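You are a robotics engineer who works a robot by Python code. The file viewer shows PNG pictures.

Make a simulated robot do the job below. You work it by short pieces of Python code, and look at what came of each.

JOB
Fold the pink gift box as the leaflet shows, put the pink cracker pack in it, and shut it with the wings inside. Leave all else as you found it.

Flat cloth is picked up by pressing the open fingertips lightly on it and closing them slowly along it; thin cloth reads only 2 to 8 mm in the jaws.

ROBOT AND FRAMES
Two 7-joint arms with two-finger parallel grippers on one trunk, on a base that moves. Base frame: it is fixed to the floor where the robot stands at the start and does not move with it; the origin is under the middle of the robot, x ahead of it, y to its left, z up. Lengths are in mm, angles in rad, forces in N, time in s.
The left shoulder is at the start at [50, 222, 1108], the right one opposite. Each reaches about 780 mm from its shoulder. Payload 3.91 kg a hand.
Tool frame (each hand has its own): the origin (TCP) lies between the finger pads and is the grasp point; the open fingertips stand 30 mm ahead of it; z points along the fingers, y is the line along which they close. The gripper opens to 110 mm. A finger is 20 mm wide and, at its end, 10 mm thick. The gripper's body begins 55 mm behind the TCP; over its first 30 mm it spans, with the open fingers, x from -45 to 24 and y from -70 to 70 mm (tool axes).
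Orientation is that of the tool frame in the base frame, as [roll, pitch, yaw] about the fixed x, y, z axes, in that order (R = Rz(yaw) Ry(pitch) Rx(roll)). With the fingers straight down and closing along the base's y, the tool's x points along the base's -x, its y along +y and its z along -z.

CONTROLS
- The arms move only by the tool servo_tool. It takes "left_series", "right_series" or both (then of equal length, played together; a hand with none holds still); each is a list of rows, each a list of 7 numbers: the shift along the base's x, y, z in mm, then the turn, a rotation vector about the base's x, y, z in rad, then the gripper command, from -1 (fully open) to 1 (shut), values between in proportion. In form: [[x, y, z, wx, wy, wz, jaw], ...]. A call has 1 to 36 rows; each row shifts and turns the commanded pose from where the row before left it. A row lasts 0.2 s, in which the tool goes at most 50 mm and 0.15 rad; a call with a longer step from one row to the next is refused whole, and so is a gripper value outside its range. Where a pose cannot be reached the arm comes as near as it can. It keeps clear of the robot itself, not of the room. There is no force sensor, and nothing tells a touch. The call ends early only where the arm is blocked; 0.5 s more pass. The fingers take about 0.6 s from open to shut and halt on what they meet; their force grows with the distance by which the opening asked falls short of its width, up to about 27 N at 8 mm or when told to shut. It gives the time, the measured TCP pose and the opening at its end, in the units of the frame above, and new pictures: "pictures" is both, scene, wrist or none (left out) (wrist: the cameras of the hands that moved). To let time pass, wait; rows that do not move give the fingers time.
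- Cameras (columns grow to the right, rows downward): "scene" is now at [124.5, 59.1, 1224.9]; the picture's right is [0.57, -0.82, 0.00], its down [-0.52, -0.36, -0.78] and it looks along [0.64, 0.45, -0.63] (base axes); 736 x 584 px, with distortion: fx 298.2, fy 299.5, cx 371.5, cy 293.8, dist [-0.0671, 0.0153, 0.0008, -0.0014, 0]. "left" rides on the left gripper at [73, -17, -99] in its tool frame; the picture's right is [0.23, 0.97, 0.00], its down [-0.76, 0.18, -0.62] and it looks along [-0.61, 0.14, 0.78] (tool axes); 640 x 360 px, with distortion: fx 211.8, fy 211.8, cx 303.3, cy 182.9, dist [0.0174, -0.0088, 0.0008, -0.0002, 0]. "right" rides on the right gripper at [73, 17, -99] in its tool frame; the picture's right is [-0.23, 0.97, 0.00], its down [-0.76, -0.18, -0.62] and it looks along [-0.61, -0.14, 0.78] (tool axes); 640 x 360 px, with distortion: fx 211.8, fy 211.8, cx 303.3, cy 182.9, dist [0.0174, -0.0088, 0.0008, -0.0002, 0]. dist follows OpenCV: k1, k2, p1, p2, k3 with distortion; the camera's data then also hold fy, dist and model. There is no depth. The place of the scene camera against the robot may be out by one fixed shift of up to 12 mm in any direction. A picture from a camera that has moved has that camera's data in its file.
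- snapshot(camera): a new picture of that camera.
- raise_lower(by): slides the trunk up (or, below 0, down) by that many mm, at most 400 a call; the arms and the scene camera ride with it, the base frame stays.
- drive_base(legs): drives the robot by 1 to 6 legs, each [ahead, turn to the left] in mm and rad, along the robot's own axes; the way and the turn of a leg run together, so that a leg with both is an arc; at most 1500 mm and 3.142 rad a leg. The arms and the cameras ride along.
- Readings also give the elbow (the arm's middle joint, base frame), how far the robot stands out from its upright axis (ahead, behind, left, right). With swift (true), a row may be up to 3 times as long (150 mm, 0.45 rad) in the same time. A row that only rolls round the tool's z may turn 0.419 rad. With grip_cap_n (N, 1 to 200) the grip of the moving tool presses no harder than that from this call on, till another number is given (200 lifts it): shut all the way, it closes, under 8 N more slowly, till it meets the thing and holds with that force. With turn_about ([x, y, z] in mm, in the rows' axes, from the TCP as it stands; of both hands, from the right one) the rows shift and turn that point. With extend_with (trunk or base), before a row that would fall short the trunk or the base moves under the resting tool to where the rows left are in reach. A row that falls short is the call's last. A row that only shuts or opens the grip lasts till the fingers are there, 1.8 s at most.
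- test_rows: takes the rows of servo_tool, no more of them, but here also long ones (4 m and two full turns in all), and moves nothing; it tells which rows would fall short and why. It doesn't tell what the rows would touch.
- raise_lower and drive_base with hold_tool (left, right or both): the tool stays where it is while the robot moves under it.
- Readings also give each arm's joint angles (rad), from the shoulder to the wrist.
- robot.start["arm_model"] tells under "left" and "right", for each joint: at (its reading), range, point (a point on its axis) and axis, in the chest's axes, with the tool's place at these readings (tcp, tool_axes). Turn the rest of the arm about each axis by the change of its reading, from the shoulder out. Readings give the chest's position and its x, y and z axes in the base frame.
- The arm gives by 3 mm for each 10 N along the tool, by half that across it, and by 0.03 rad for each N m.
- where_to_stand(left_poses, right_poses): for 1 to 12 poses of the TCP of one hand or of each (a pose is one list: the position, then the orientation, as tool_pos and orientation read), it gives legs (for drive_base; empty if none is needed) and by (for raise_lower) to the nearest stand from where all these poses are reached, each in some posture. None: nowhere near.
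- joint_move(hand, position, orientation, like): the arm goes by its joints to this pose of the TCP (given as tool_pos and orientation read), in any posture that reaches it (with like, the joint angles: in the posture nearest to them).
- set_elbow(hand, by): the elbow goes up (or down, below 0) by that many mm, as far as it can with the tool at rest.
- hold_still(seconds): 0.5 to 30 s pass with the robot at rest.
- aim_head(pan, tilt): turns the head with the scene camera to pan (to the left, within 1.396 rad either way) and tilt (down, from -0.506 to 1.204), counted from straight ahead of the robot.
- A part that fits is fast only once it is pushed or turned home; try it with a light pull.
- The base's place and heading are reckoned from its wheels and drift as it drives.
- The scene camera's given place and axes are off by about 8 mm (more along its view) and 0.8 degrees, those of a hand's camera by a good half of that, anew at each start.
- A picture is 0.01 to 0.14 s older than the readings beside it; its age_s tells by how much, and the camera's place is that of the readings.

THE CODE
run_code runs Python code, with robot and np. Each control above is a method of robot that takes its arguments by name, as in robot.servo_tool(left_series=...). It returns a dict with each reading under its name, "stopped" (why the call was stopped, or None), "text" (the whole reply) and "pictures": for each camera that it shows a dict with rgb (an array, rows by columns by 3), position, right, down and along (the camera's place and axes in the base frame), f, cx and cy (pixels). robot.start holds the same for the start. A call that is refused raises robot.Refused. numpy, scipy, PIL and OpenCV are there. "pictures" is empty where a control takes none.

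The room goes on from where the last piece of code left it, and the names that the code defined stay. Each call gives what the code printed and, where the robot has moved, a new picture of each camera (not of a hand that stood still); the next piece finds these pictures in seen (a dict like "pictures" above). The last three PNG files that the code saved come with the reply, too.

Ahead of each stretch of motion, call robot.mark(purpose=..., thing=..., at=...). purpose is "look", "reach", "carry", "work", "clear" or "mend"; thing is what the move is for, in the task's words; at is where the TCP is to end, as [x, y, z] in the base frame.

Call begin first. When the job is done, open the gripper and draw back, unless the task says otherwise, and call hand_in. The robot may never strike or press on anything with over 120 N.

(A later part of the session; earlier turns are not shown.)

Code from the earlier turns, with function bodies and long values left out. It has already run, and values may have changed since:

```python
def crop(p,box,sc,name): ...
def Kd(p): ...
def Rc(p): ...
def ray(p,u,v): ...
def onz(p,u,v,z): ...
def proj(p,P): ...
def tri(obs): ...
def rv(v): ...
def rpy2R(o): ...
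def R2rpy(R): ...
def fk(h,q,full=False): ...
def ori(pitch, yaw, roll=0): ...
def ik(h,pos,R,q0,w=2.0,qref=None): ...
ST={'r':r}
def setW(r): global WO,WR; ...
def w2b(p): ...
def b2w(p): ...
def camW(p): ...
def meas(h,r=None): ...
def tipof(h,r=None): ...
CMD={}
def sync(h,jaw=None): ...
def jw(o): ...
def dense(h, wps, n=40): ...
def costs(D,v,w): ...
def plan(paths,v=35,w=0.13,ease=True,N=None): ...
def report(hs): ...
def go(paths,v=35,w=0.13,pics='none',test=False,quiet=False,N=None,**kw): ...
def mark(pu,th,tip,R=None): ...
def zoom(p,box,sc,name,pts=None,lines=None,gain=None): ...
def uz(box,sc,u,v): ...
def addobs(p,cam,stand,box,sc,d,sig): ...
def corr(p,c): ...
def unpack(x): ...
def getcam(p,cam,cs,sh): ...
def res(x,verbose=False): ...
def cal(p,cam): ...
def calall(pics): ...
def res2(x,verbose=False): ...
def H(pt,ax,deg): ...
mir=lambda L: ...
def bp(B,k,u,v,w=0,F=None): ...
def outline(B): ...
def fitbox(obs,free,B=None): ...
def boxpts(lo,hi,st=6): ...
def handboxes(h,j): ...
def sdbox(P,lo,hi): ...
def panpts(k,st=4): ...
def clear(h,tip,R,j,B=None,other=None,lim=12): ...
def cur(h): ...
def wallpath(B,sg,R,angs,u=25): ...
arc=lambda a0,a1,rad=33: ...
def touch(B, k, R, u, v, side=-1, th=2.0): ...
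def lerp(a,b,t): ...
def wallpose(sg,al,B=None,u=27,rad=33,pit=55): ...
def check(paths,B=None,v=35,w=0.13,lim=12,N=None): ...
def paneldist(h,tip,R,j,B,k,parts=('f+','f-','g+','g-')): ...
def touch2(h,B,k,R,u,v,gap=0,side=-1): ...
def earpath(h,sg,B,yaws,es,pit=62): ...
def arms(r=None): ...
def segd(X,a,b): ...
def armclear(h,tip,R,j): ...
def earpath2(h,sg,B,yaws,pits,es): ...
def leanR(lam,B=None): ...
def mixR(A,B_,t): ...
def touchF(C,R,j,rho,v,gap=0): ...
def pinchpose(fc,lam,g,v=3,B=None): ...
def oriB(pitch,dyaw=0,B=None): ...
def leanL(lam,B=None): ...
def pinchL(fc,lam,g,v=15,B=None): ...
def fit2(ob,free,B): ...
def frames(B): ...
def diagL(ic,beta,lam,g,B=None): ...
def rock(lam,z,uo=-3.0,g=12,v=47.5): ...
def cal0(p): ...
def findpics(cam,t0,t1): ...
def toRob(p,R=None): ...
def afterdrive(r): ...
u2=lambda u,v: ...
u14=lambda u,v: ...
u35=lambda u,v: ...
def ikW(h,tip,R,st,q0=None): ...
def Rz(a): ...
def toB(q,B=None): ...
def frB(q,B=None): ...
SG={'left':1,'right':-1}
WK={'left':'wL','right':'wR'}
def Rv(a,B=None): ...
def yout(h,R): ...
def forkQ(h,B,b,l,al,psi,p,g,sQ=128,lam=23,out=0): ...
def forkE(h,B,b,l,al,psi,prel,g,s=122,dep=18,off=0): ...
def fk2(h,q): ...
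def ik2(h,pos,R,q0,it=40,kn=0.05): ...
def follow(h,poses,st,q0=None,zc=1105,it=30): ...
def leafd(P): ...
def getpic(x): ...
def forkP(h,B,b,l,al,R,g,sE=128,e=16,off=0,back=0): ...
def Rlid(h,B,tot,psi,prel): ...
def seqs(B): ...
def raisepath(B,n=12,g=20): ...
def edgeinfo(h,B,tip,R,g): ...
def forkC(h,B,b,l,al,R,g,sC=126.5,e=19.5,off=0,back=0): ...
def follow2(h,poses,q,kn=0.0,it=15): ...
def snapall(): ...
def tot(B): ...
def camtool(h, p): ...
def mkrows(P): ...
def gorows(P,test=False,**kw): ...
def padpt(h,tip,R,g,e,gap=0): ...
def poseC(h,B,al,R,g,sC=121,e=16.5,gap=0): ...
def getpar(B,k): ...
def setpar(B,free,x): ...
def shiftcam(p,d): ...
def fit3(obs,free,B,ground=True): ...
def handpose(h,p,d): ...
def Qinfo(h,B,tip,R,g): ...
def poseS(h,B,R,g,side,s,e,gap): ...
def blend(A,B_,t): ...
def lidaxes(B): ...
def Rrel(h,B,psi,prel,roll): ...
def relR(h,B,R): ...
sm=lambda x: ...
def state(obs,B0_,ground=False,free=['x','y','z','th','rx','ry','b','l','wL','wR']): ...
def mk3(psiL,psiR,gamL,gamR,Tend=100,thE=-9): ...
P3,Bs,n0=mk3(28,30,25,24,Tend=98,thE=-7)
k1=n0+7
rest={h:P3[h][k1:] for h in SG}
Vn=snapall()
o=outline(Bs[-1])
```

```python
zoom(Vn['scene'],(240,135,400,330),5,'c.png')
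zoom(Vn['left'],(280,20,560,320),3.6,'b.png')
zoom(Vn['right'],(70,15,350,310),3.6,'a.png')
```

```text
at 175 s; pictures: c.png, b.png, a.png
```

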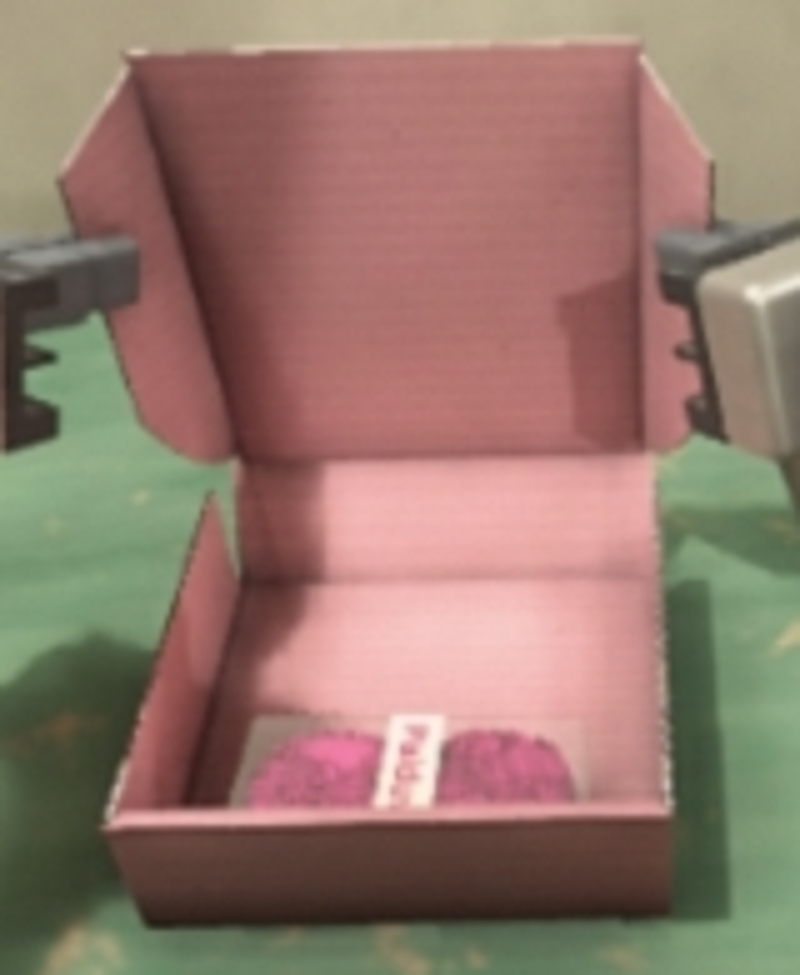

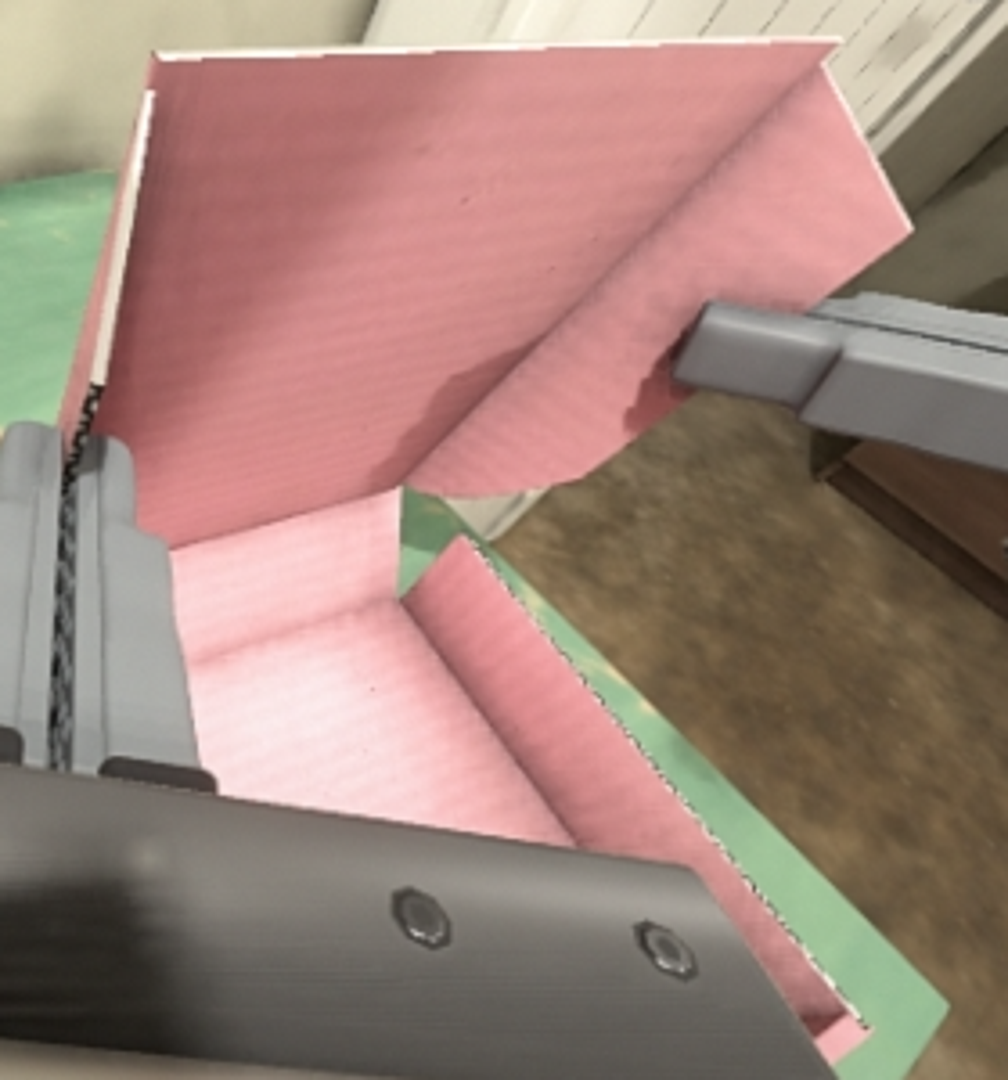

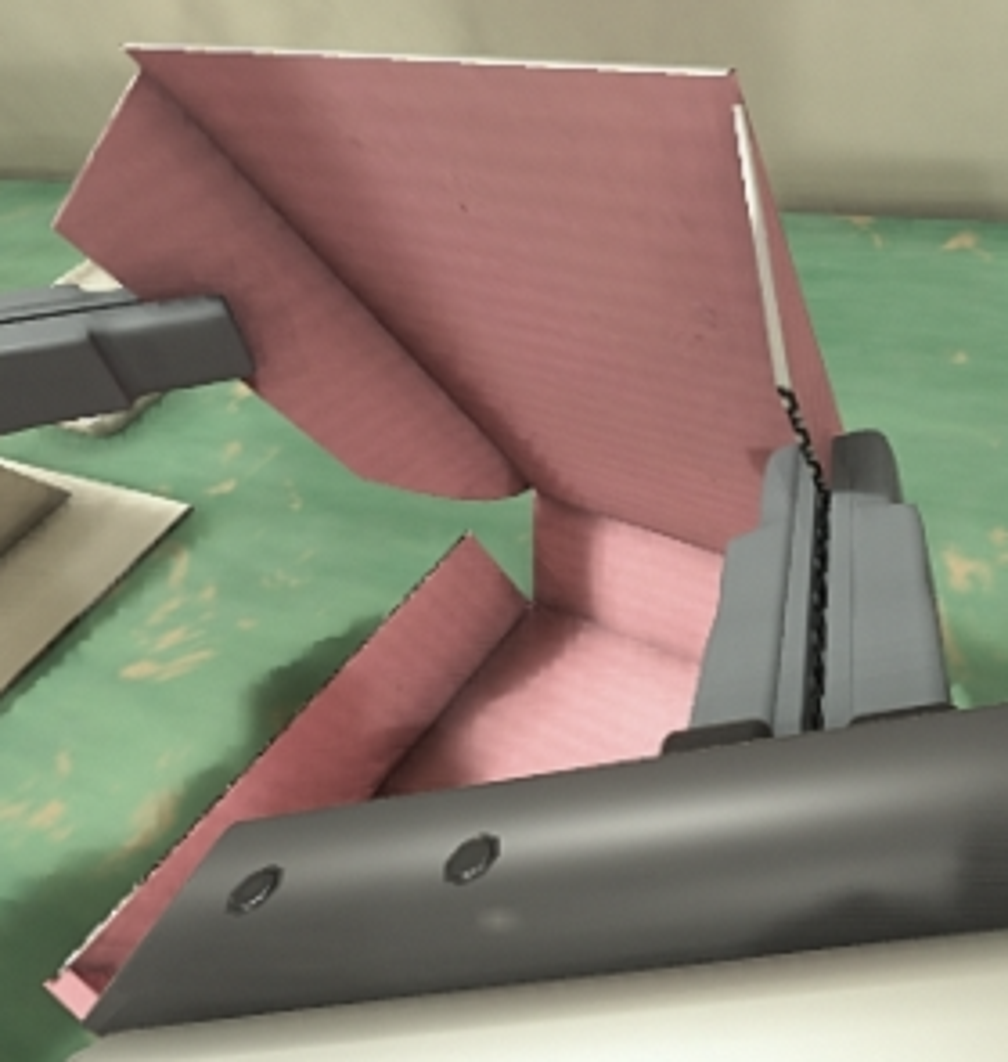

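```python
obs=[('scene',Vn['scene'],(240,135),5,{'lBL':(124,53),'lBR':(640,41),'wL':(59,180),'wR':(713,160),'wL2':(140,422),'sLB':(211,490),'fTL':(103,826),'fTR':(672,815),'cL':(143,923),'cR':(670,917),'bTL':(237,459),'bTR':(654,453)}),
     ('left',Vn['left'],(280,20),3.6,{'lBL':(155,56),'lBR':(840,40),'wL':(98,385),'wR':(913,229),'sRB':(467,535),'bBR':(399,599),'fTR':(872,1030),'bTR':(402,487)}),
     ('right',Vn['right'],(70,15),3.6,{'lBL':(123,45),'lBR':(734,72),'wL':(53,227),'wR':(783,388),'wL2':(359,478),'sLB':(467,533),'bBL':(533,604),'fTL':(42,984),'bTL':(535,490)})]
B17,HP=state(obs,Bs[-1],ground=True)
for u,v in [(258,718),(588,719)]:
    print(np.round(toB(onz(Vn['scene'],240+u/5,135+v/5,843.3+29),B17),1))
```

```text
left lBL [-0.4  1.8]
right wL [-1.6 -1.2]
{'x': '481.5±1.0', 'y': '-49.6±1.0', 'z': '844.0±0.8', 'th': '-8.0±0.2', 'rx': '-0.7±0.1', 'ry': '0.1±0.2', 'b': '51.0±0.8', 'l': '46.9±0.8', 'wL': '63.2±0.7', 'wR': '59.8±0.8'} rms 0.79
{'left': [-1.4, -1.8, -2.8], 'right': [1.9, 1.9, 0.2], 'scene': [-0.2, -0.0, 0.3]}
left [-1.3 -2.7 -0.4] {-10: [98.3, 8.7, -1.6], 0: [109.3, 13.3, -1.6], 10: [120.3, 17.9, -1.7]} {'s': 112.8, 'lam': 24.5, 'w': 0.8} [27.1 24.8  0.4]
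right [2.  3.1 1.1] {-10: [101.1, 16.6, 0.1], 0: [112.0, 20.8, 0.2], 10: [122.9, 25.1, 0.3]} {'s': 113.0, 'lam': 17.6, 'w': -0.9} [31.2 23.1  0.5]
{'cL': [493.0, 35.0, 843.0], 'cR': [470.0, -134.0, 845.0], 'bBL': [663.0, 10.0, 843.0], 'bBR': [640.0, -157.0, 845.0]} lid 97.8
[65.5 52.6 28.3]
[ 63.  -58.1  28.3]
at 175 s; pictures: none, as the robot has not moved
```

```python
BOX=dict(B17); OFF={h:cur(h)[1]-HP[h][0] for h in SG}
OFF['left']=OFF['left']-1.6*yout('left',cur('left')[2]); OFF['right']=OFF['right']+0.2*yout('right',cur('right')[2])
def wingwall(B,h):
    F=frames(B); poly=np.array([(226,80.5),(231,92),(249,108),(273,121.2),(370,121.2)],float); pts=[]
    for a,b_ in zip(poly[:-1],poly[1:]):
        for t in np.linspace(0,1,25): u,v=a+(b_-a)*t; pts.append(toB(bp(B,WK[h],u,SG[h]*v,-1,F),B))
    X=np.array(pts); X[:,1]*=SG[h]
    du=X[:,0]-171.2; dz=X[:,2]-47.2; d=np.where((du>0)&(dz>0),np.hypot(du,dz),np.maximum(du,dz))
    ins=d<0
    return round(d.min(),1),(round(83.7-X[ins,1].max(),1) if ins.any() else None)
for b,l in [(51,47),(52,52),(54,57),(50,62),(58,62),(60,70)]:
    print(b,l,[wingwall(dict(BOX,rx=0,ry=0,b=b,l=l,wL=al),'left') for al in (62,90,104)])
def poseQ(h,B,R,g,s,lam):
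    Q=bp(B,WK[h],222+s,SG[h]*(80.5+lam),-1)
    return (Q-10*R[:,0]-g/2*yout(h,R)+OFF[h],R,jw(g))
rel0={h:relR(h,BOX,cur(h)[2]) for h in SG}; print(rel0)
#     b    l    aL  aR  g   psiL psiR gamL gamR roll
sch=[(51,47.3,60,57,7,27,30.5,25.5,24,-1.5),(51,48,57,55,11.3,26.5,29.5,27,28,-3.5),(51,49,56,54,15.5,26,28,29.5,33.5,-4),(51.3,50,56,55,15.5,26,27,32,39.5,-4),(51.6,51,59,58,15.5,26,26,33,44,-3),(52,52,64,64,15.5,26,26,33,45,0),
     (52.3,53,74,74,15.5,26,26,37,46,0),(52.6,54,84,84,15.5,26,26,41,47,0),(53,55,94,94,15.5,26,26,45,48,0),(53.3,55.7,102,102,15.5,26.5,26.5,48,50,0),(53.6,56.3,107,107,15.5,27,27,50,51,0),(54,56.6,109,109,15.5,27,27,51,52,0)]
S4={'left':[],'right':[]}; Bs=[]; QS={}
for i,(b,l,aL,aR,g,pL,pR,gmL,gmR,ro) in enumerate(sch):
    k=min(1,(i+1)/5)
    Bt=dict(BOX,b=b,l=l,wL=aL,wR=aR,rx=BOX['rx']*(1-k),ry=0,o=BOX['o']-[0,0,1.2*k])
    RL_=Rrel('left',Bt,pL,gmL,ro); RR_=Rrel('right',Bt,pR,gmR,ro)
    if i<=5:
        a=poseS('left',Bt,RL_,g,-9,99.4,9.2,0); b_=poseS('right',Bt,RR_,g,10,122.9,25.1,0)
        if i==5:
            QS={'left':Qinfo('left',Bt,a[0]-OFF['left'],RL_,g),'right':Qinfo('right',Bt,b_[0]-OFF['right'],RR_,g)}; print(QS)
    else:
        a=poseQ('left',Bt,RL_,g,QS['left']['s'],QS['left']['lam']); b_=poseQ('right',Bt,RR_,g,QS['right']['s'],QS['right']['lam'])
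    S4['left'].append(a); S4['right'].append(b_); Bs.append(Bt)
    print(np.round(toB(a[0]),1),clear('left',a[0]-OFF['left'],a[1],a[2],Bt,None,4),np.round(toB(b_[0]),1),clear('right',b_[0]-OFF['right'],b_[1],b_[2],Bt,('left',*a),4))
print(clear('right',*S4['right'][-1],Bs[-1],('left',*S4['left'][-1]),70))
gorows(S4,test=True)
for h in SG:
    f=follow2(h,S4[h],np.array(ST['r'][h+'_joint angles']),0.0); print(h,[round(x[0][4],2) for x in f],np.round(f[-1][0],2))
```

```text
51 47 [(np.float64(14.0), None), (np.float64(11.6), None), (np.float64(11.9), None)]
52 52 [(np.float64(10.8), None), (np.float64(8.3), None), (np.float64(8.7), None)]
54 57 [(np.float64(7.2), None), (np.float64(4.7), None), (np.float64(5.1), None)]
50 62 [(np.float64(6.2), None), (np.float64(3.5), None), (np.float64(3.9), None)]
58 62 [(np.float64(3.1), None), (np.float64(0.8), None), (np.float64(1.1), None)]
60 70 [(np.float64(-1.0), np.float64(-9.3)), (np.float64(-3.1), np.float64(2.2)), (np.float64(-2.8), np.float64(7.1))]
{'left': array([26.76, 25.22,  0.9 ]), 'right': array([31.13, 23.43,  0.68])}
[164.   96.  136.1] {'f-:wL': -1.0, 'g-:wL': 3.8} [168.7 -93.3 137.3] {'f+:wR': -0.9, 'g+:wR': -1.0}
[163.4  95.8 135.6] {'f-:wL': -1.0, 'g-:wL': 3.3} [166.5 -94.3 134.8] {'f+:wR': -0.9, 'g+:wR': -1.0}
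[161.6  94.2 134.5] {'f-:wL': -1.1, 'g-:wL': 2.4} [163.1 -94.8 131.6] {'f+:wR': -0.8, 'g+:wR': -1.0}
[159.5  93.8 133.1] {'f-:wL': -1.1, 'g-:wL': 1.4} [158.7 -95.8 128.5] {'f+:wR': -0.9, 'g+:wR': -1.0}
[155.9  91.6 131.6] {'f-:wL': -1.0, 'g-:wL': 0.9} [153.9 -95.2 125.8] {'f+:wR': -0.9, 'g+:wR': -1.0}
{'left': {'s': np.float64(110.3), 'lam': np.float64(22.6), 'w': np.float64(-1.0)}, 'right': {'s': np.float64(105.2), 'lam': np.float64(23.0), 'w': np.float64(-1.0)}}
[151.3  88.2 129.8] {'f-:wL': -1.0, 'g-:wL': 0.5} [149.  -91.1 124.3] {'f+:wR': -1.0, 'g+:wR': -1.0}
[147.   84.8 128.6] {'f-:wL': -0.6, 'g-:wL': 2.3} [145.1 -87.5 122.9] {'f+:wR': -0.7, 'g+:wR': 2.1}
[143.3  81.2 127.4] {'f-:wL': -0.4} [141.9 -83.6 121.6] {'f+:wR': -0.4}
[140.   77.5 126.4] {'f-:wL': -0.2} [139.2 -79.7 120.3] {'f+:wR': -0.2}
[138.1  74.6 125.8] {'f+:wL': 3.2, 'f-:wL': -0.1, 'g+:wL': 3.4} [137.5 -76.7 119.7] {'f+:wR': 0.1, 'f-:wR': 3.5, 'g-:wR': 3.6}
[136.6  72.9 125.2] {'f+:wL': 1.9, 'f-:wL': 0.0, 'g+:wL': 2.5} [136.2 -74.8 119. ] {'f+:wR': 0.2, 'f-:wR': 2.2, 'g-:wR': 2.6}
[135.3  72.2 124.8] {'f+:wL': 1.5, 'f-:wL': 0.1, 'g+:wL': 2.1} [135.  -74.1 118.6] {'f+:wR': 0.2, 'f-:wR': 1.8, 'g-:wR': 2.3}
{'body:t1': 68.8, 'body:t2': 69.6, 'f+:l': 20.1, 'f-:l': 30.8, 'g+:l': 33.7, 'g-:l': 43.3, 'body:l': 62.6, 'f+:sR': 64.7, 'f-:sR': 64.0, 'f+:wR': 3.1, 'f-:wR': -0.6, 'g+:wR': 12.9, 'g-:wR': 3.8, 'body:wR': 44.5}
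left max step 6.4 mm 0.065 rad
right max step 6.8 mm 0.086 rad
every row is in reach
left [np.float64(-2.85), np.float64(-2.82), np.float64(-2.77), np.float64(-2.73), np.float64(-2.76), np.float64(-2.84), np.float64(-2.75), np.float64(-2.66), np.float64(-2.59), np.float64(-2.52), np.float64(-2.49), np.float64(-2.49)] [ 1.7   0.95 -1.79  2.05 -2.49  0.83  1.02]
right [np.float64(-2.81), np.float64(-2.76), np.float64(-2.69), np.float64(-2.6), np.float64(-2.56), np.float64(-2.59), np.float64(-2.62), np.float64(-2.64), np.float64(-2.66), np.float64(-2.64), np.float64(-2.64), np.float64(-2.64)] [ 1.26  0.44 -1.29  1.86 -2.64  1.23  0.85]
at 175 s; pictures: scene
```

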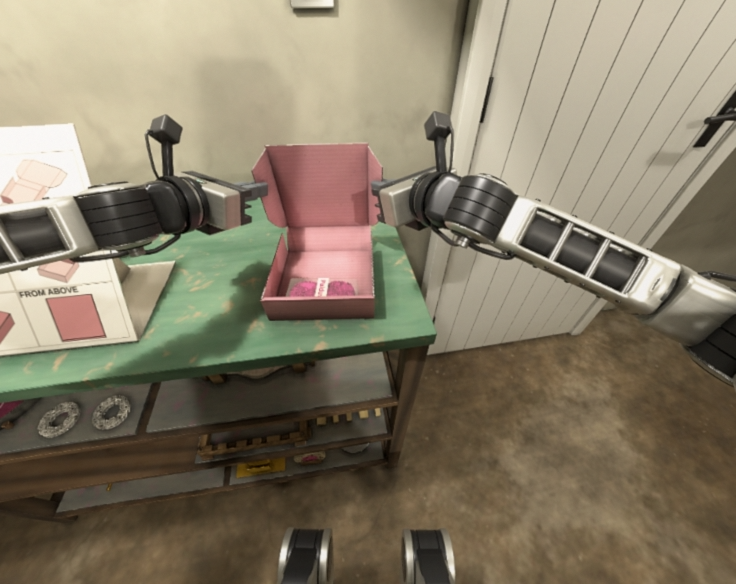

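```python
sch=[(51,47.3,60,57,7,27.5,30.5,26,24,-1.5),(51,48,57,55,11.3,27.5,29.5,28,28,-3.5),(51,49,55.5,54,15.5,27.5,28,30,33.5,-4),(51.3,50,55.5,55,15.5,27.5,27,32.5,39.5,-4),(51.6,51,58,58,15.5,27.5,26,33.5,44,-3),(52,51.6,62.5,64,15.5,27.5,26,34,45,0),
     (52.3,52.8,73,74,15.5,27.5,26,38,46,0),(52.6,54,84,84,15.5,27.5,26,42,47,0),(53,55,94,94,15.5,27.5,26,45.5,48,0),(53.3,55.7,102,102,15.5,27.5,26.5,48,50,0),(53.6,56.3,107,107,15.5,27.5,27,50,51,0),(54,56.6,109,109,15.5,27.5,27,51,52,0)]
S4={'left':[],'right':[]}; Bs=[]
for i,(b,l,aL,aR,g,pL,pR,gmL,gmR,ro) in enumerate(sch):
    k=min(1,(i+1)/5)
    Bt=dict(BOX,b=b,l=l,wL=aL,wR=aR,rx=BOX['rx']*(1-k),ry=0,o=BOX['o']-[0,0,1.2*k])
    RL_=Rrel('left',Bt,pL,gmL,ro); RR_=Rrel('right',Bt,pR,gmR,ro)
    if i<=5:
        a=poseS('left',Bt,RL_,g,-9,99.4,9.2,0); b_=poseS('right',Bt,RR_,g,10,122.9,25.1,0)
        if i==5: QS={'left':Qinfo('left',Bt,a[0]-OFF['left'],RL_,g),'right':Qinfo('right',Bt,b_[0]-OFF['right'],RR_,g)}
    else:
        a=poseQ('left',Bt,RL_,g,QS['left']['s'],QS['left']['lam']); b_=poseQ('right',Bt,RR_,g,QS['right']['s'],QS['right']['lam'])
    S4['left'].append(a); S4['right'].append(b_); Bs.append(Bt)
rows=mkrows(S4); txt=robot.test_rows(**{h+'_series':rows[h][0].tolist() for h in rows})['text']; print(txt)
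assert 'every row is in reach' in txt
mark('work','wings of the pink gift box',S4['right'][-1][0],S4['right'][-1][1])
gorows(S4)
Vn=snapall()
o=outline(Bs[-1])
zoom(Vn['scene'],(215,110,465,370),4,'c.png',lines=o)
zoom(Vn['left'],(200,0,640,280),2.8,'b.png',lines=o)
zoom(Vn['right'],(0,0,440,280),2.8,'a.png',lines=o)
```

```text
every row is in reach
left tip [627.24   5.12 970.42] err [1.34 1.68 1.95] rot [ 0.38 -0.08  0.31] open 16.1 q [1.696, 0.955, -1.785, 2.047, -2.477, 0.833, 0.998]
right tip [ 605.09 -143.41  964.11] err [-0.03 -1.41  1.38] rot [-0.2  -0.37 -0.49] open 15.9 q [1.262, 0.443, -1.292, 1.864, -2.648, 1.234, 0.86]
t 178.2 stopped None
None
at 178 s; pictures: scene, right, left, c.png, b.png, a.png
```

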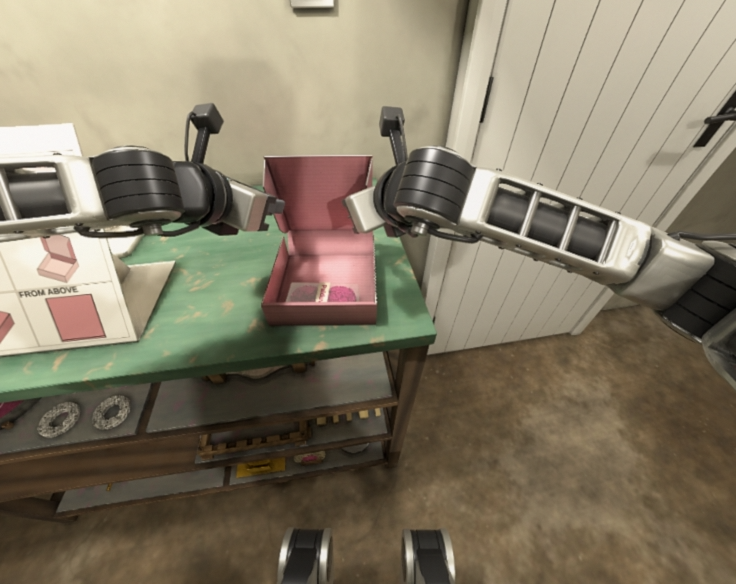

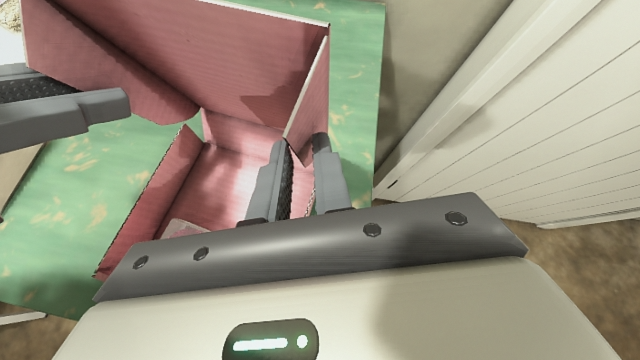

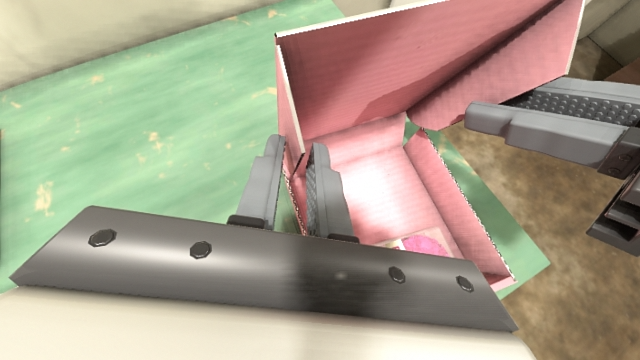

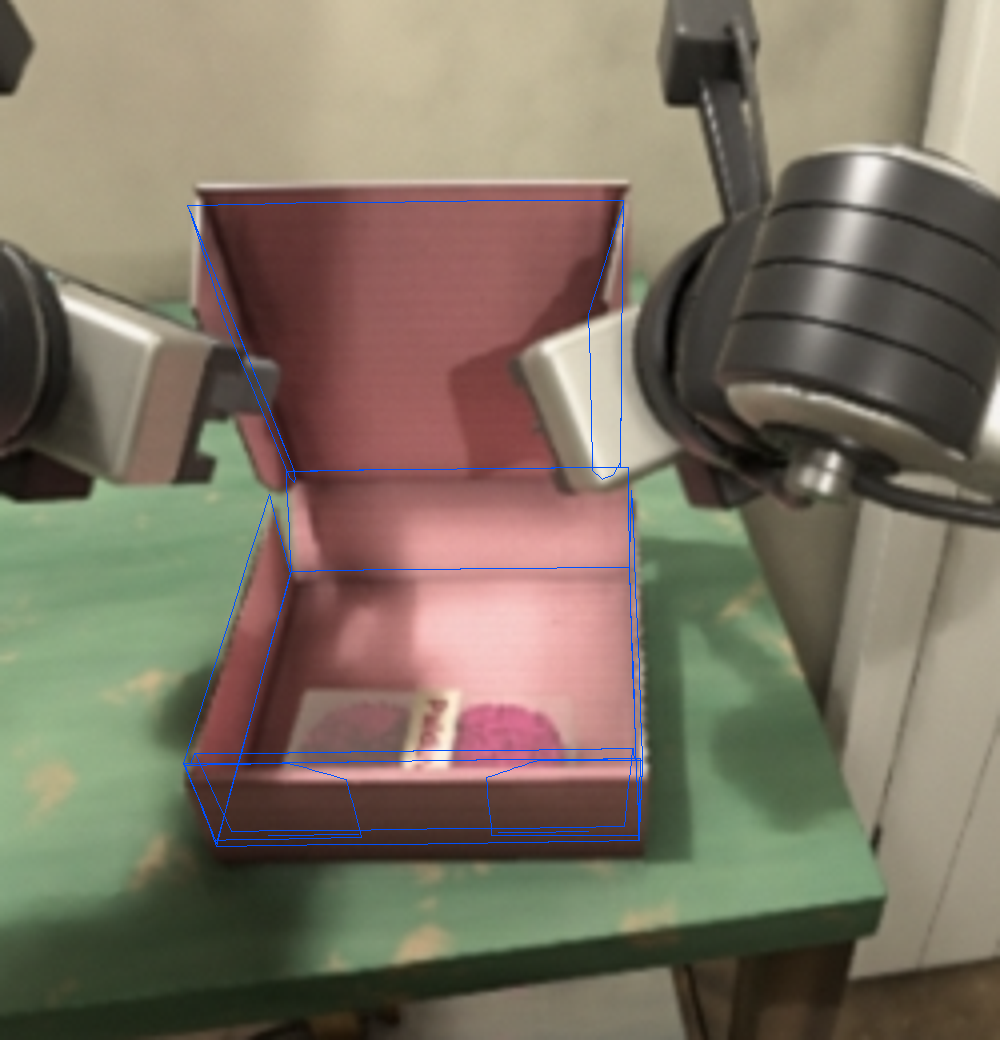

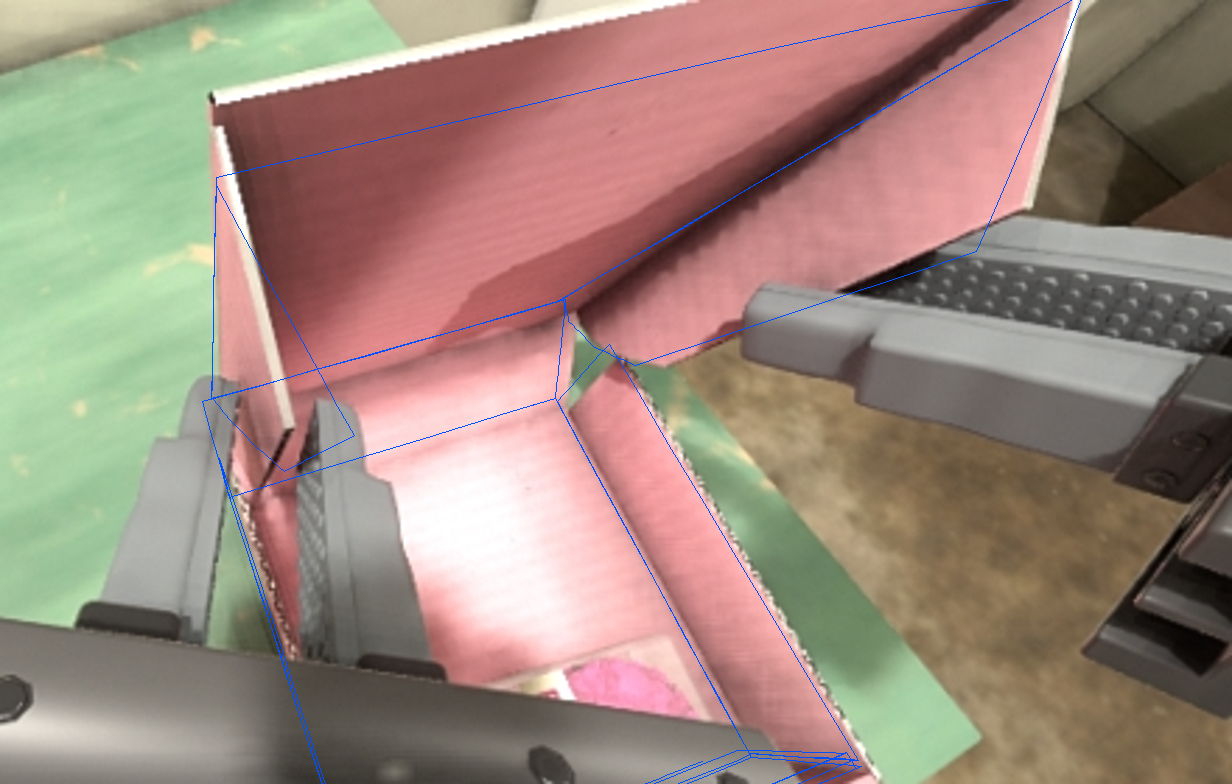

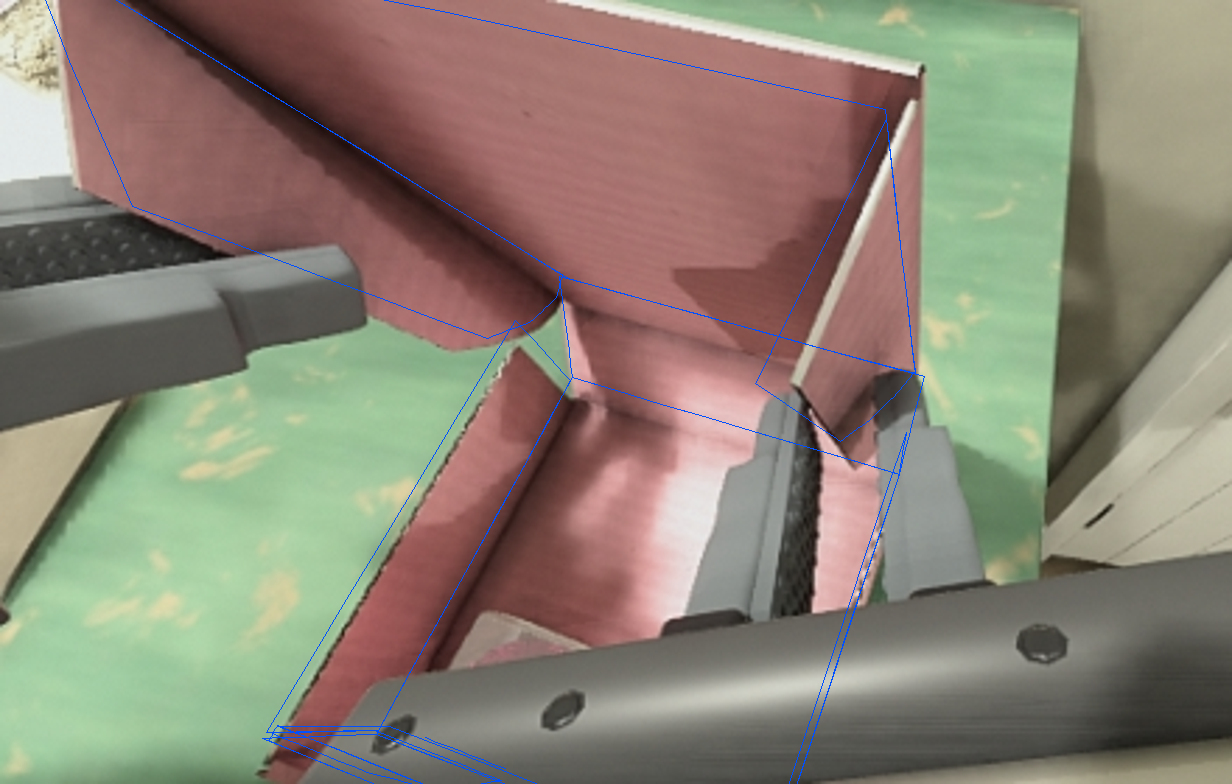

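```python
zoom(Vn['scene'],(245,145,400,335),5,'c.png')
zoom(Vn['left'],(255,0,600,310),3.4,'b.png')
zoom(Vn['right'],(10,0,350,300),3.4,'a.png')
```

```text
at 178 s; pictures: c.png, b.png, a.png
```

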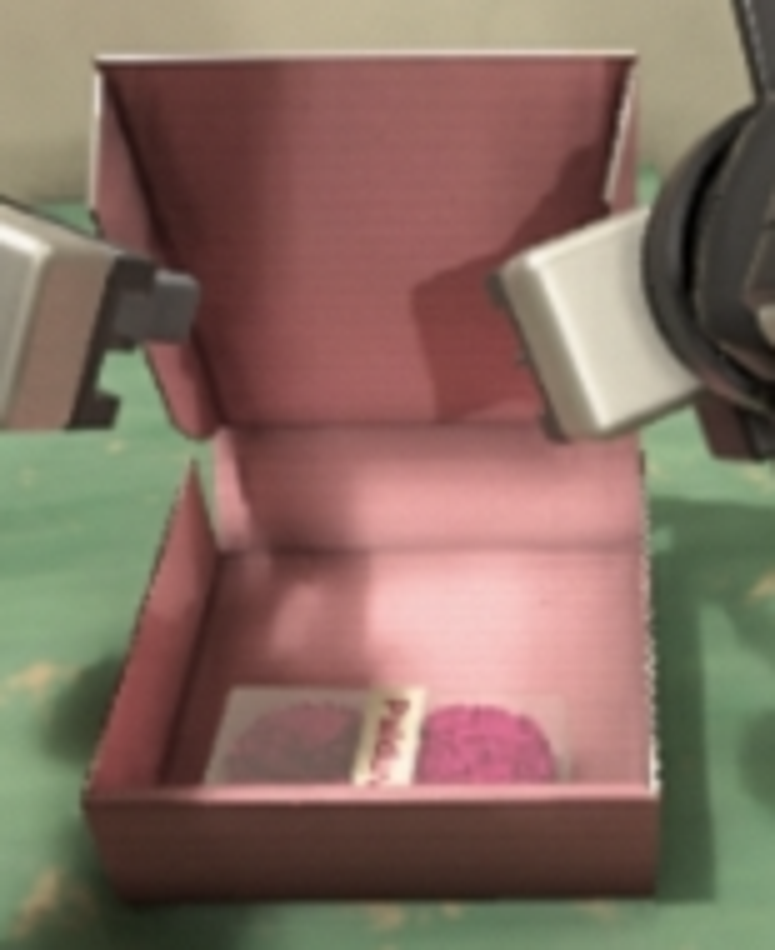

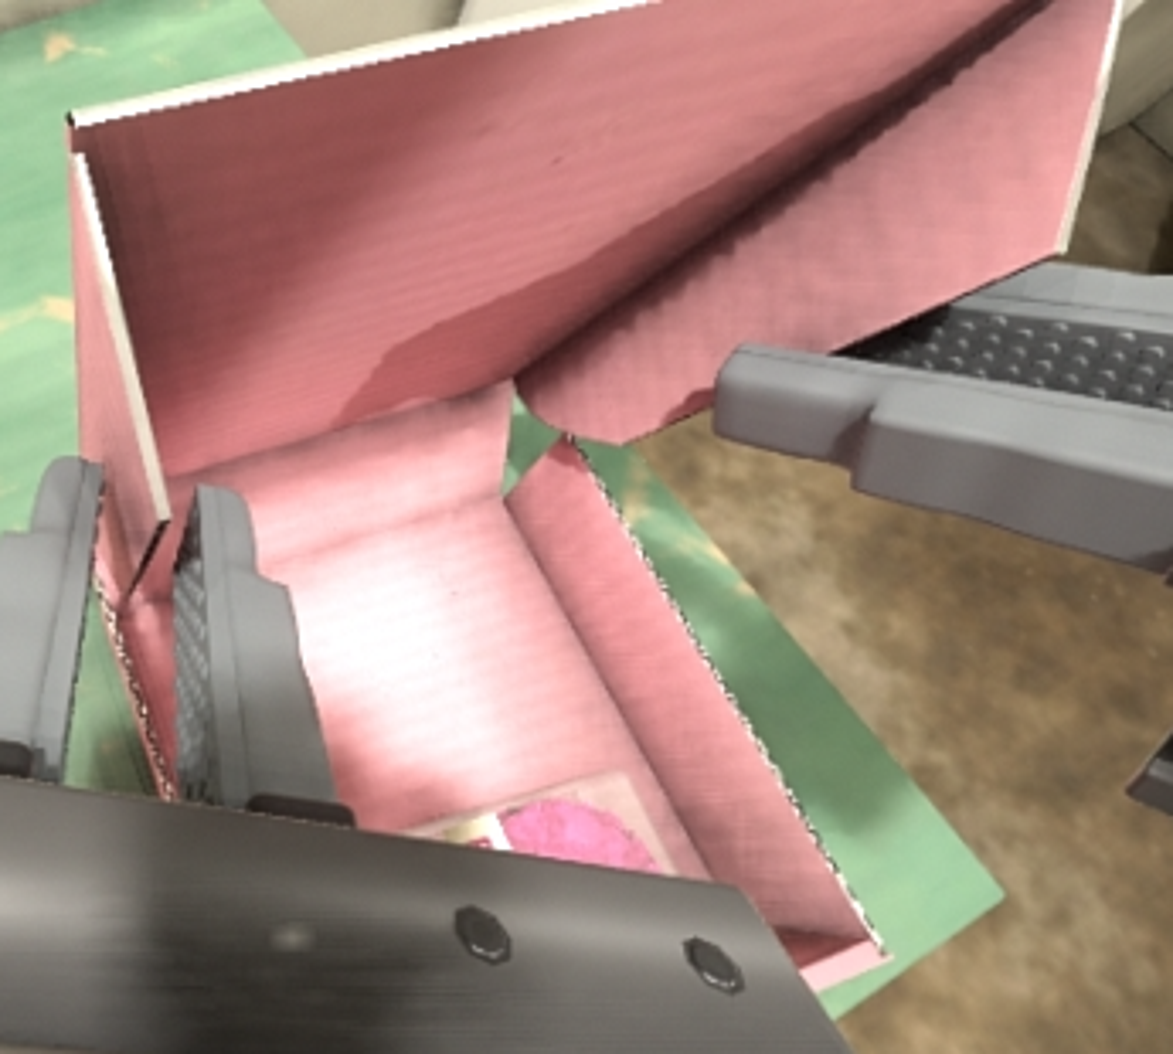

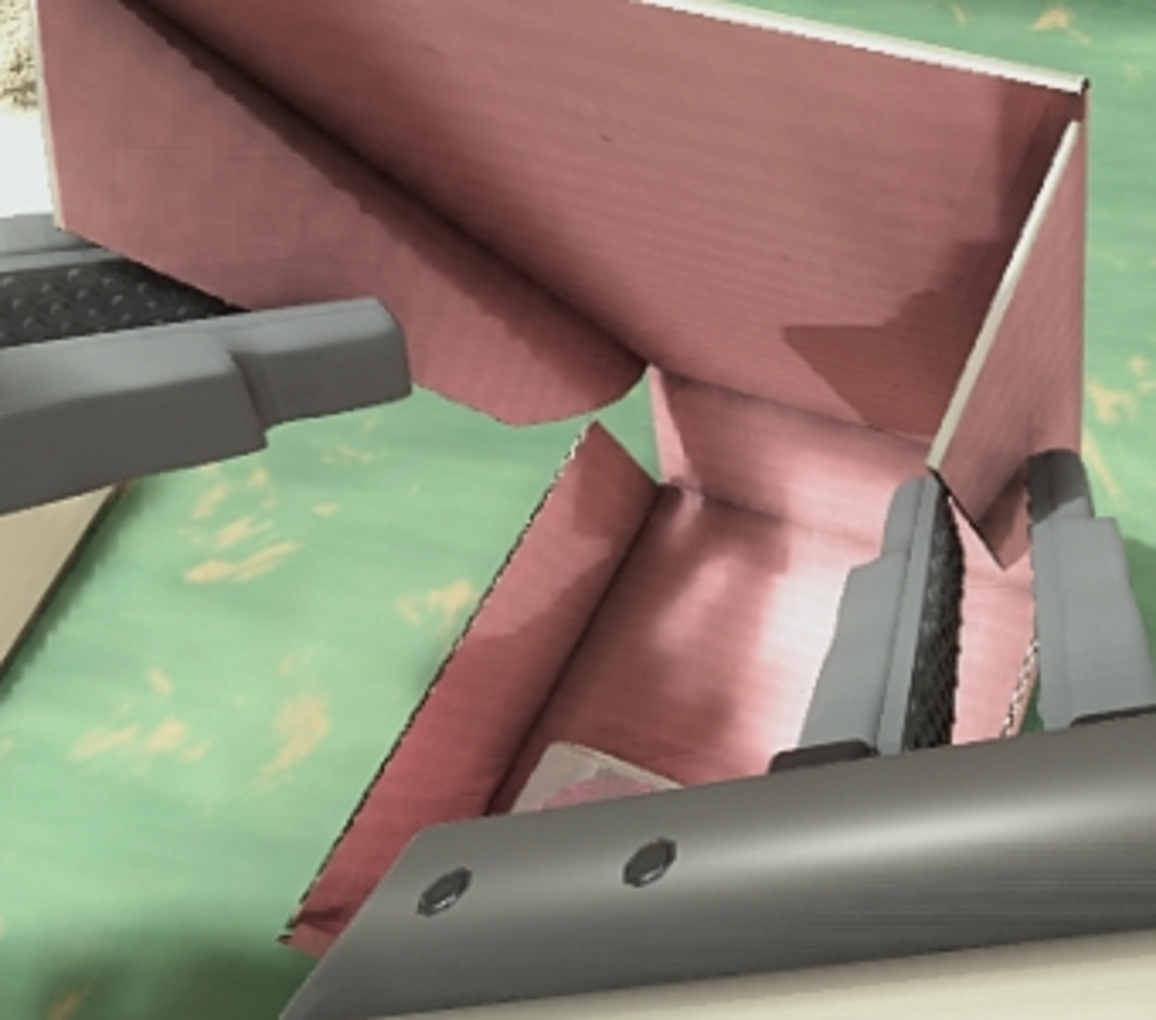

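```python
obs=[('scene',Vn['scene'],(245,145),5,{'lBL':(95,58),'lBR':(636,53),'wL':(92,205),'wR':(610,208),'sLB':(193,457),'fTL':(81,803),'fTR':(659,799),'cL':(123,901),'cR':(657,895),'bTL':(215,430)}),
     ('left',Vn['left'],(255,0),3.4,{'lBL':(73,121),'wL':(164,520),'wR':(1064,252),'wR2':(622,444),'wL2':(131,594),'bBR':(504,497),'fTR':(893,959),'bTR':(513,381)}),
     ('right',Vn['right'],(10,0),3.4,{'lBR':(1085,85),'wL':(58,227),'wR':(931,468),'wL2':(511,425),'wR2':(1003,568),'sLB':(593,420),'bBL':(661,484),'fTL':(277,940),'bTL':(648,366)})]
B18,HP=state(obs,dict(Bs[-1],wL=92,wR=96),ground=True)
o=outline(B18)
```

```text
scene wR [-0.2 -2. ]
left lBL [-0.2  1.7]
right lBR [-0.4  1.8]
{'x': '471.3±1.0', 'y': '-51.2±1.0', 'z': '843.6±0.8', 'th': '-8.3±0.2', 'rx': '-0.2±0.1', 'ry': '0.3±0.3', 'b': '53.6±0.8', 'l': '52.5±0.8', 'wL': '90.8±0.6', 'wR': '103.1±0.6'} rms 0.86
{'left': [-1.8, -0.9, -1.7], 'right': [1.1, 0.9, 0.6], 'scene': [0.3, -0.0, 0.4]}
left [-0.4  0.7  0.3] {-10: [95.5, 3.8, 8.1], 0: [110.2, 14.5, 7.4], 10: [124.9, 25.2, 6.6]} {'s': 106.8, 'lam': 22.0, 'w': 0.3} [24.  46.8  4.1]
right [ 1.3 -0.3  2.3] {-10: [89.0, 1.6, 10.9], 0: [103.7, 12.4, 10.3], 10: [118.4, 23.2, 9.8]} {'s': 101.8, 'lam': 21.9, 'w': 1.1} [24.2 47.2 -3.3]
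{'cL': [484.0, 33.0, 843.0], 'cR': [459.0, -135.0, 844.0], 'bBL': [653.0, 8.0, 842.0], 'bBR': [629.0, -159.0, 843.0]} lid 105.7
at 178 s; pictures: none, as the robot has not moved
```

```python
BOX=dict(B18,rx=0,ry=0); BOX['o']=B18['o']+bp(B18,'l',328,0,20)-bp(BOX,'l',328,0,20); print(BOX['o'])
def anchor(B):
    global OFF,QM
    OFF={h:cur(h)[1]-HP[h][0] for h in SG}; QM={}
    for h in SG:
        t,R=HP[h][0],cur(h)[2]; g=(1-CMD[h][2])*55
        q=np.linalg.inv(frames(B)[WK[h]])@np.r_[t+10*R[:,0]+g/2*yout(h,R),1]; QM[h]=q[:3]
anchor(BOX); print(QM)
def poseM(h,B,R,g,out=0):
    Q=bp(B,WK[h],QM[h][0],QM[h][1],QM[h][2]-out)
    return (Q-10*R[:,0]-g/2*yout(h,R)+OFF[h],R,jw(g))
R5={h:cur(h)[2] for h in SG}
def path5(B0_,RLe,RRe):
    #     b    l    aL   gL   gR   t
    sch=[(53.6,53,95,15.5,15.5,0.0),(53.7,54,100,15.5,15.5,0.02),(53.9,55.5,104,15.5,19.5,0.08),(54,58,104,19,25,0.17),(54.3,61,104,22.5,31,0.26),(54.6,63.5,104,26,37,0.34),
         (55.2,66,104,26,43,0.42),(56.5,69,104,26,49,0.52),(58.5,71.5,104,26,55,0.62),(61.5,73.5,104,26,61,0.72),(65,75,104,26,66,0.81),(69,75.5,103,26,70,0.89),(73,75.5,102,26,70,0.95),(77,75,101,26,70,0.99),(80,74.5,100,26,70,1),(81,74,99,26,70,1)]
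    P={'left':[],'right':[]}; Bs=[]
    for b,l,aL,gL,gR,t in sch:
        Bt=dict(B0_,b=b,l=l,wL=aL,wR=min(103,max(aL,99) if b>60 else 103))
        P['left'].append(poseM('left',Bt,mixR(R5['left'],RLe,t),gL)); P['right'].append(poseM('right',Bt,mixR(R5['right'],RRe,t),gR)); Bs.append(Bt)
    return P,Bs
P5,Bs=path5(BOX,oriB(34,-12),oriB(35,50))
for a,b_,Bt in zip(P5['left'],P5['right'],Bs):
    print('%.0f'%(Bt['b']+Bt['l']),np.round(toB(a[0])),{k:v for k,v in clear('left',a[0]-OFF['left'],a[1],a[2],Bt,None,7).items() if k!='f-:wL'},np.round(toB(b_[0])),{k:v for k,v in clear('right',b_[0]-OFF['right'],b_[1],b_[2],Bt,None,7).items() if k!='f+:wR'},{k:v for k,v in clear('right',*b_,Bt,('left',*a),60).items() if 'hand' in k},wingwall(Bt,'left'))
gorows(P5,test=True)
Be=dict(Bs[-1],wL=92,wR=92)
ext={'left':[poseM('left',Be,oriB(34,0),2)],'right':[]}
t_,R_,_=ext['left'][0]
ext['left']+=[(t_-45*R_[:,2],R_),(t_-75*R_[:,2]+[0,10,0],R_),(t_-85*R_[:,2]+[0,50,15],oriB(40,-25))]
ext['right']=[(bp(Be,'l',352,-25,-12),oriB(48,50)),(bp(dict(Be,b=90,l=90),'l',352,-25,-8),oriB(48,50))]
for h in SG:
    f=follow2(h,P5[h]+ext[h],np.array(ST['r'][h+'_joint angles']),0.0)
    for x in f[len(P5[h])-1:]: print(h,np.round(x[0],2),'e%.1f'%x[1])
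```

```text
[472.12 -50.81 842.72]
{'left': array([328.51, 102.67,   0.6 ]), 'right': array([ 323.98, -102.45,    1.32])}
107 [143.  74. 125.] {'f+:wL': 5.6, 'g+:wL': 6.6, 'g-:wL': 5.2} [144. -71. 119.] {'f-:wR': 3.8, 'g+:wR': 6.2, 'g-:wR': 4.7} {} (np.float64(7.0), None)
108 [142.  72. 125.] {'f+:wL': 4.4, 'g+:wL': 5.1, 'g-:wL': 6.4} [142. -71. 119.] {'f-:wR': 3.8, 'g+:wR': 6.2, 'g-:wR': 4.3} {} (np.float64(6.6), None)
109 [139.  70. 123.] {'f+:wL': 3.8, 'g+:wL': 3.9, 'g-:wL': 7.0} [138. -69. 117.] {'g+:wR': 6.6} {} (np.float64(5.9), None)
112 [134.  68. 120.] {'g-:wL': 6.5} [132. -67. 114.] {} {} (np.float64(4.5), None)
115 [128.  67. 117.] {'g-:wL': 5.9} [125. -65. 111.] {} {} (np.float64(2.8), None)
118 [123.  65. 114.] {'g-:wL': 5.5} [119. -63. 108.] {} {} (np.float64(1.4), None)
121 [119.  64. 110.] {'g-:wL': 5.1} [112. -61. 104.] {} {} (np.float64(0.0), None)
126 [112.  64. 106.] {'g-:wL': 4.3} [103. -59.  99.] {} {} (np.float64(-1.6), np.float64(7.4))
130 [105.  64. 100.] {'g-:wL': 4.0} [ 94. -58.  94.] {} {} (np.float64(-3.2), np.float64(7.3))
135 [98. 63. 94.] {'g-:wL': 3.2} [ 83. -56.  88.] {} {} (np.float64(-4.7), np.float64(6.8))
140 [90. 63. 87.] {'g-:wL': 2.8} [ 73. -55.  82.] {} {} (np.float64(-6.1), np.float64(6.5))
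144 [83. 63. 81.] {'g-:wL': 1.8} [ 64. -55.  77.] {} {} (np.float64(-7.8), np.float64(5.7))
148 [77. 63. 75.] {'g-:wL': 1.5} [ 58. -56.  71.] {} {} (np.float64(-9.3), np.float64(5.0))
152 [72. 64. 70.] {'g-:wL': 1.5} [ 52. -57.  66.] {} {} (np.float64(-11.0), np.float64(4.3))
154 [68. 64. 66.] {'g-:wL': 0.9} [ 48. -57.  62.] {} {} (np.float64(-13.3), np.float64(3.6))
155 [67. 64. 65.] {'g-:wL': 0.9} [ 47. -58.  62.] {} {} (np.float64(-13.8), np.float64(3.3))
left max step 9.9 mm 0.029 rad
right max step 11.1 mm 0.045 rad
every row is in reach
left [ 1.48  0.93 -1.77  2.31 -2.8   1.18  1.51] e0.0
left [ 1.46  0.83 -1.75  2.29 -2.79  1.43  1.65] e0.0
left [ 1.5   0.86 -1.72  2.45 -2.74  1.56  1.67] e0.0
left [ 1.53  0.91 -1.69  2.51 -2.69  1.62  1.68] e24.6
left [ 1.7   1.44 -1.67  2.51 -2.18  0.93  0.89] e15.9
right [ 1.12  0.69 -1.33  2.08 -2.38  0.84  0.6 ] e0.0
right [ 1.4   0.46 -1.32  1.86 -2.02  1.13  0.52] e0.0
right [ 1.29  0.5  -1.4   1.95 -2.19  1.07  0.61] e0.0
at 178 s; pictures: scene
```

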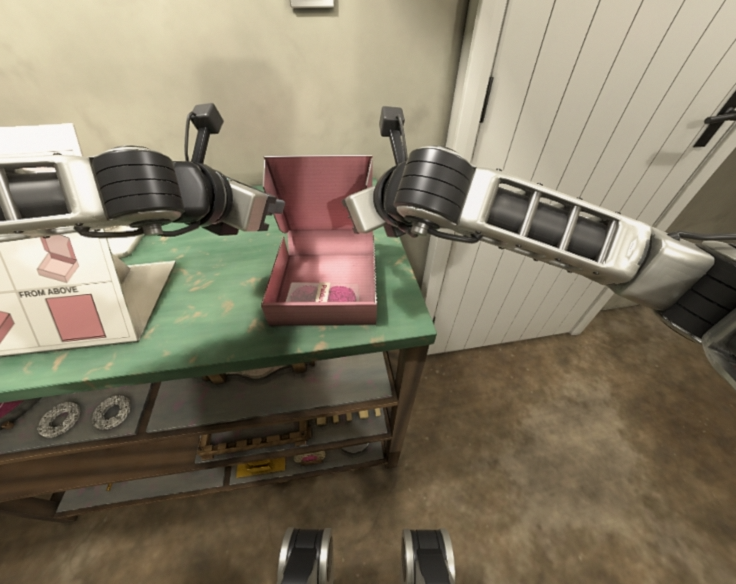

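```python
mark('work','lid of the pink gift box',P5['right'][5][0],P5['right'][5][1])
gorows({h:P5[h][:6] for h in SG})
Vn=snapall()
zoom(Vn['scene'],(245,145,400,345),5,'c.png')
zoom(Vn['left'],(240,0,640,320),3,'b.png')
zoom(Vn['right'],(0,0,400,320),3,'a.png')
```

```text
left tip [603.77  -5.42 960.2 ] err [ 0.08 -0.76  3.63] rot [ 0.08 -0.18 -0.04] open 26.3 q [1.639, 0.932, -1.749, 2.135, -2.564, 0.963, 1.175]
right tip [ 580.08 -129.95  950.75] err [-0.64  0.2   0.5 ] rot [-0.02 -0.06 -0.05] open 36.8 q [1.244, 0.52, -1.3, 1.934, -2.538, 1.1, 0.791]
t 180.2 stopped None
None
at 180 s; pictures: scene, right, left, c.png, b.png, a.png
```

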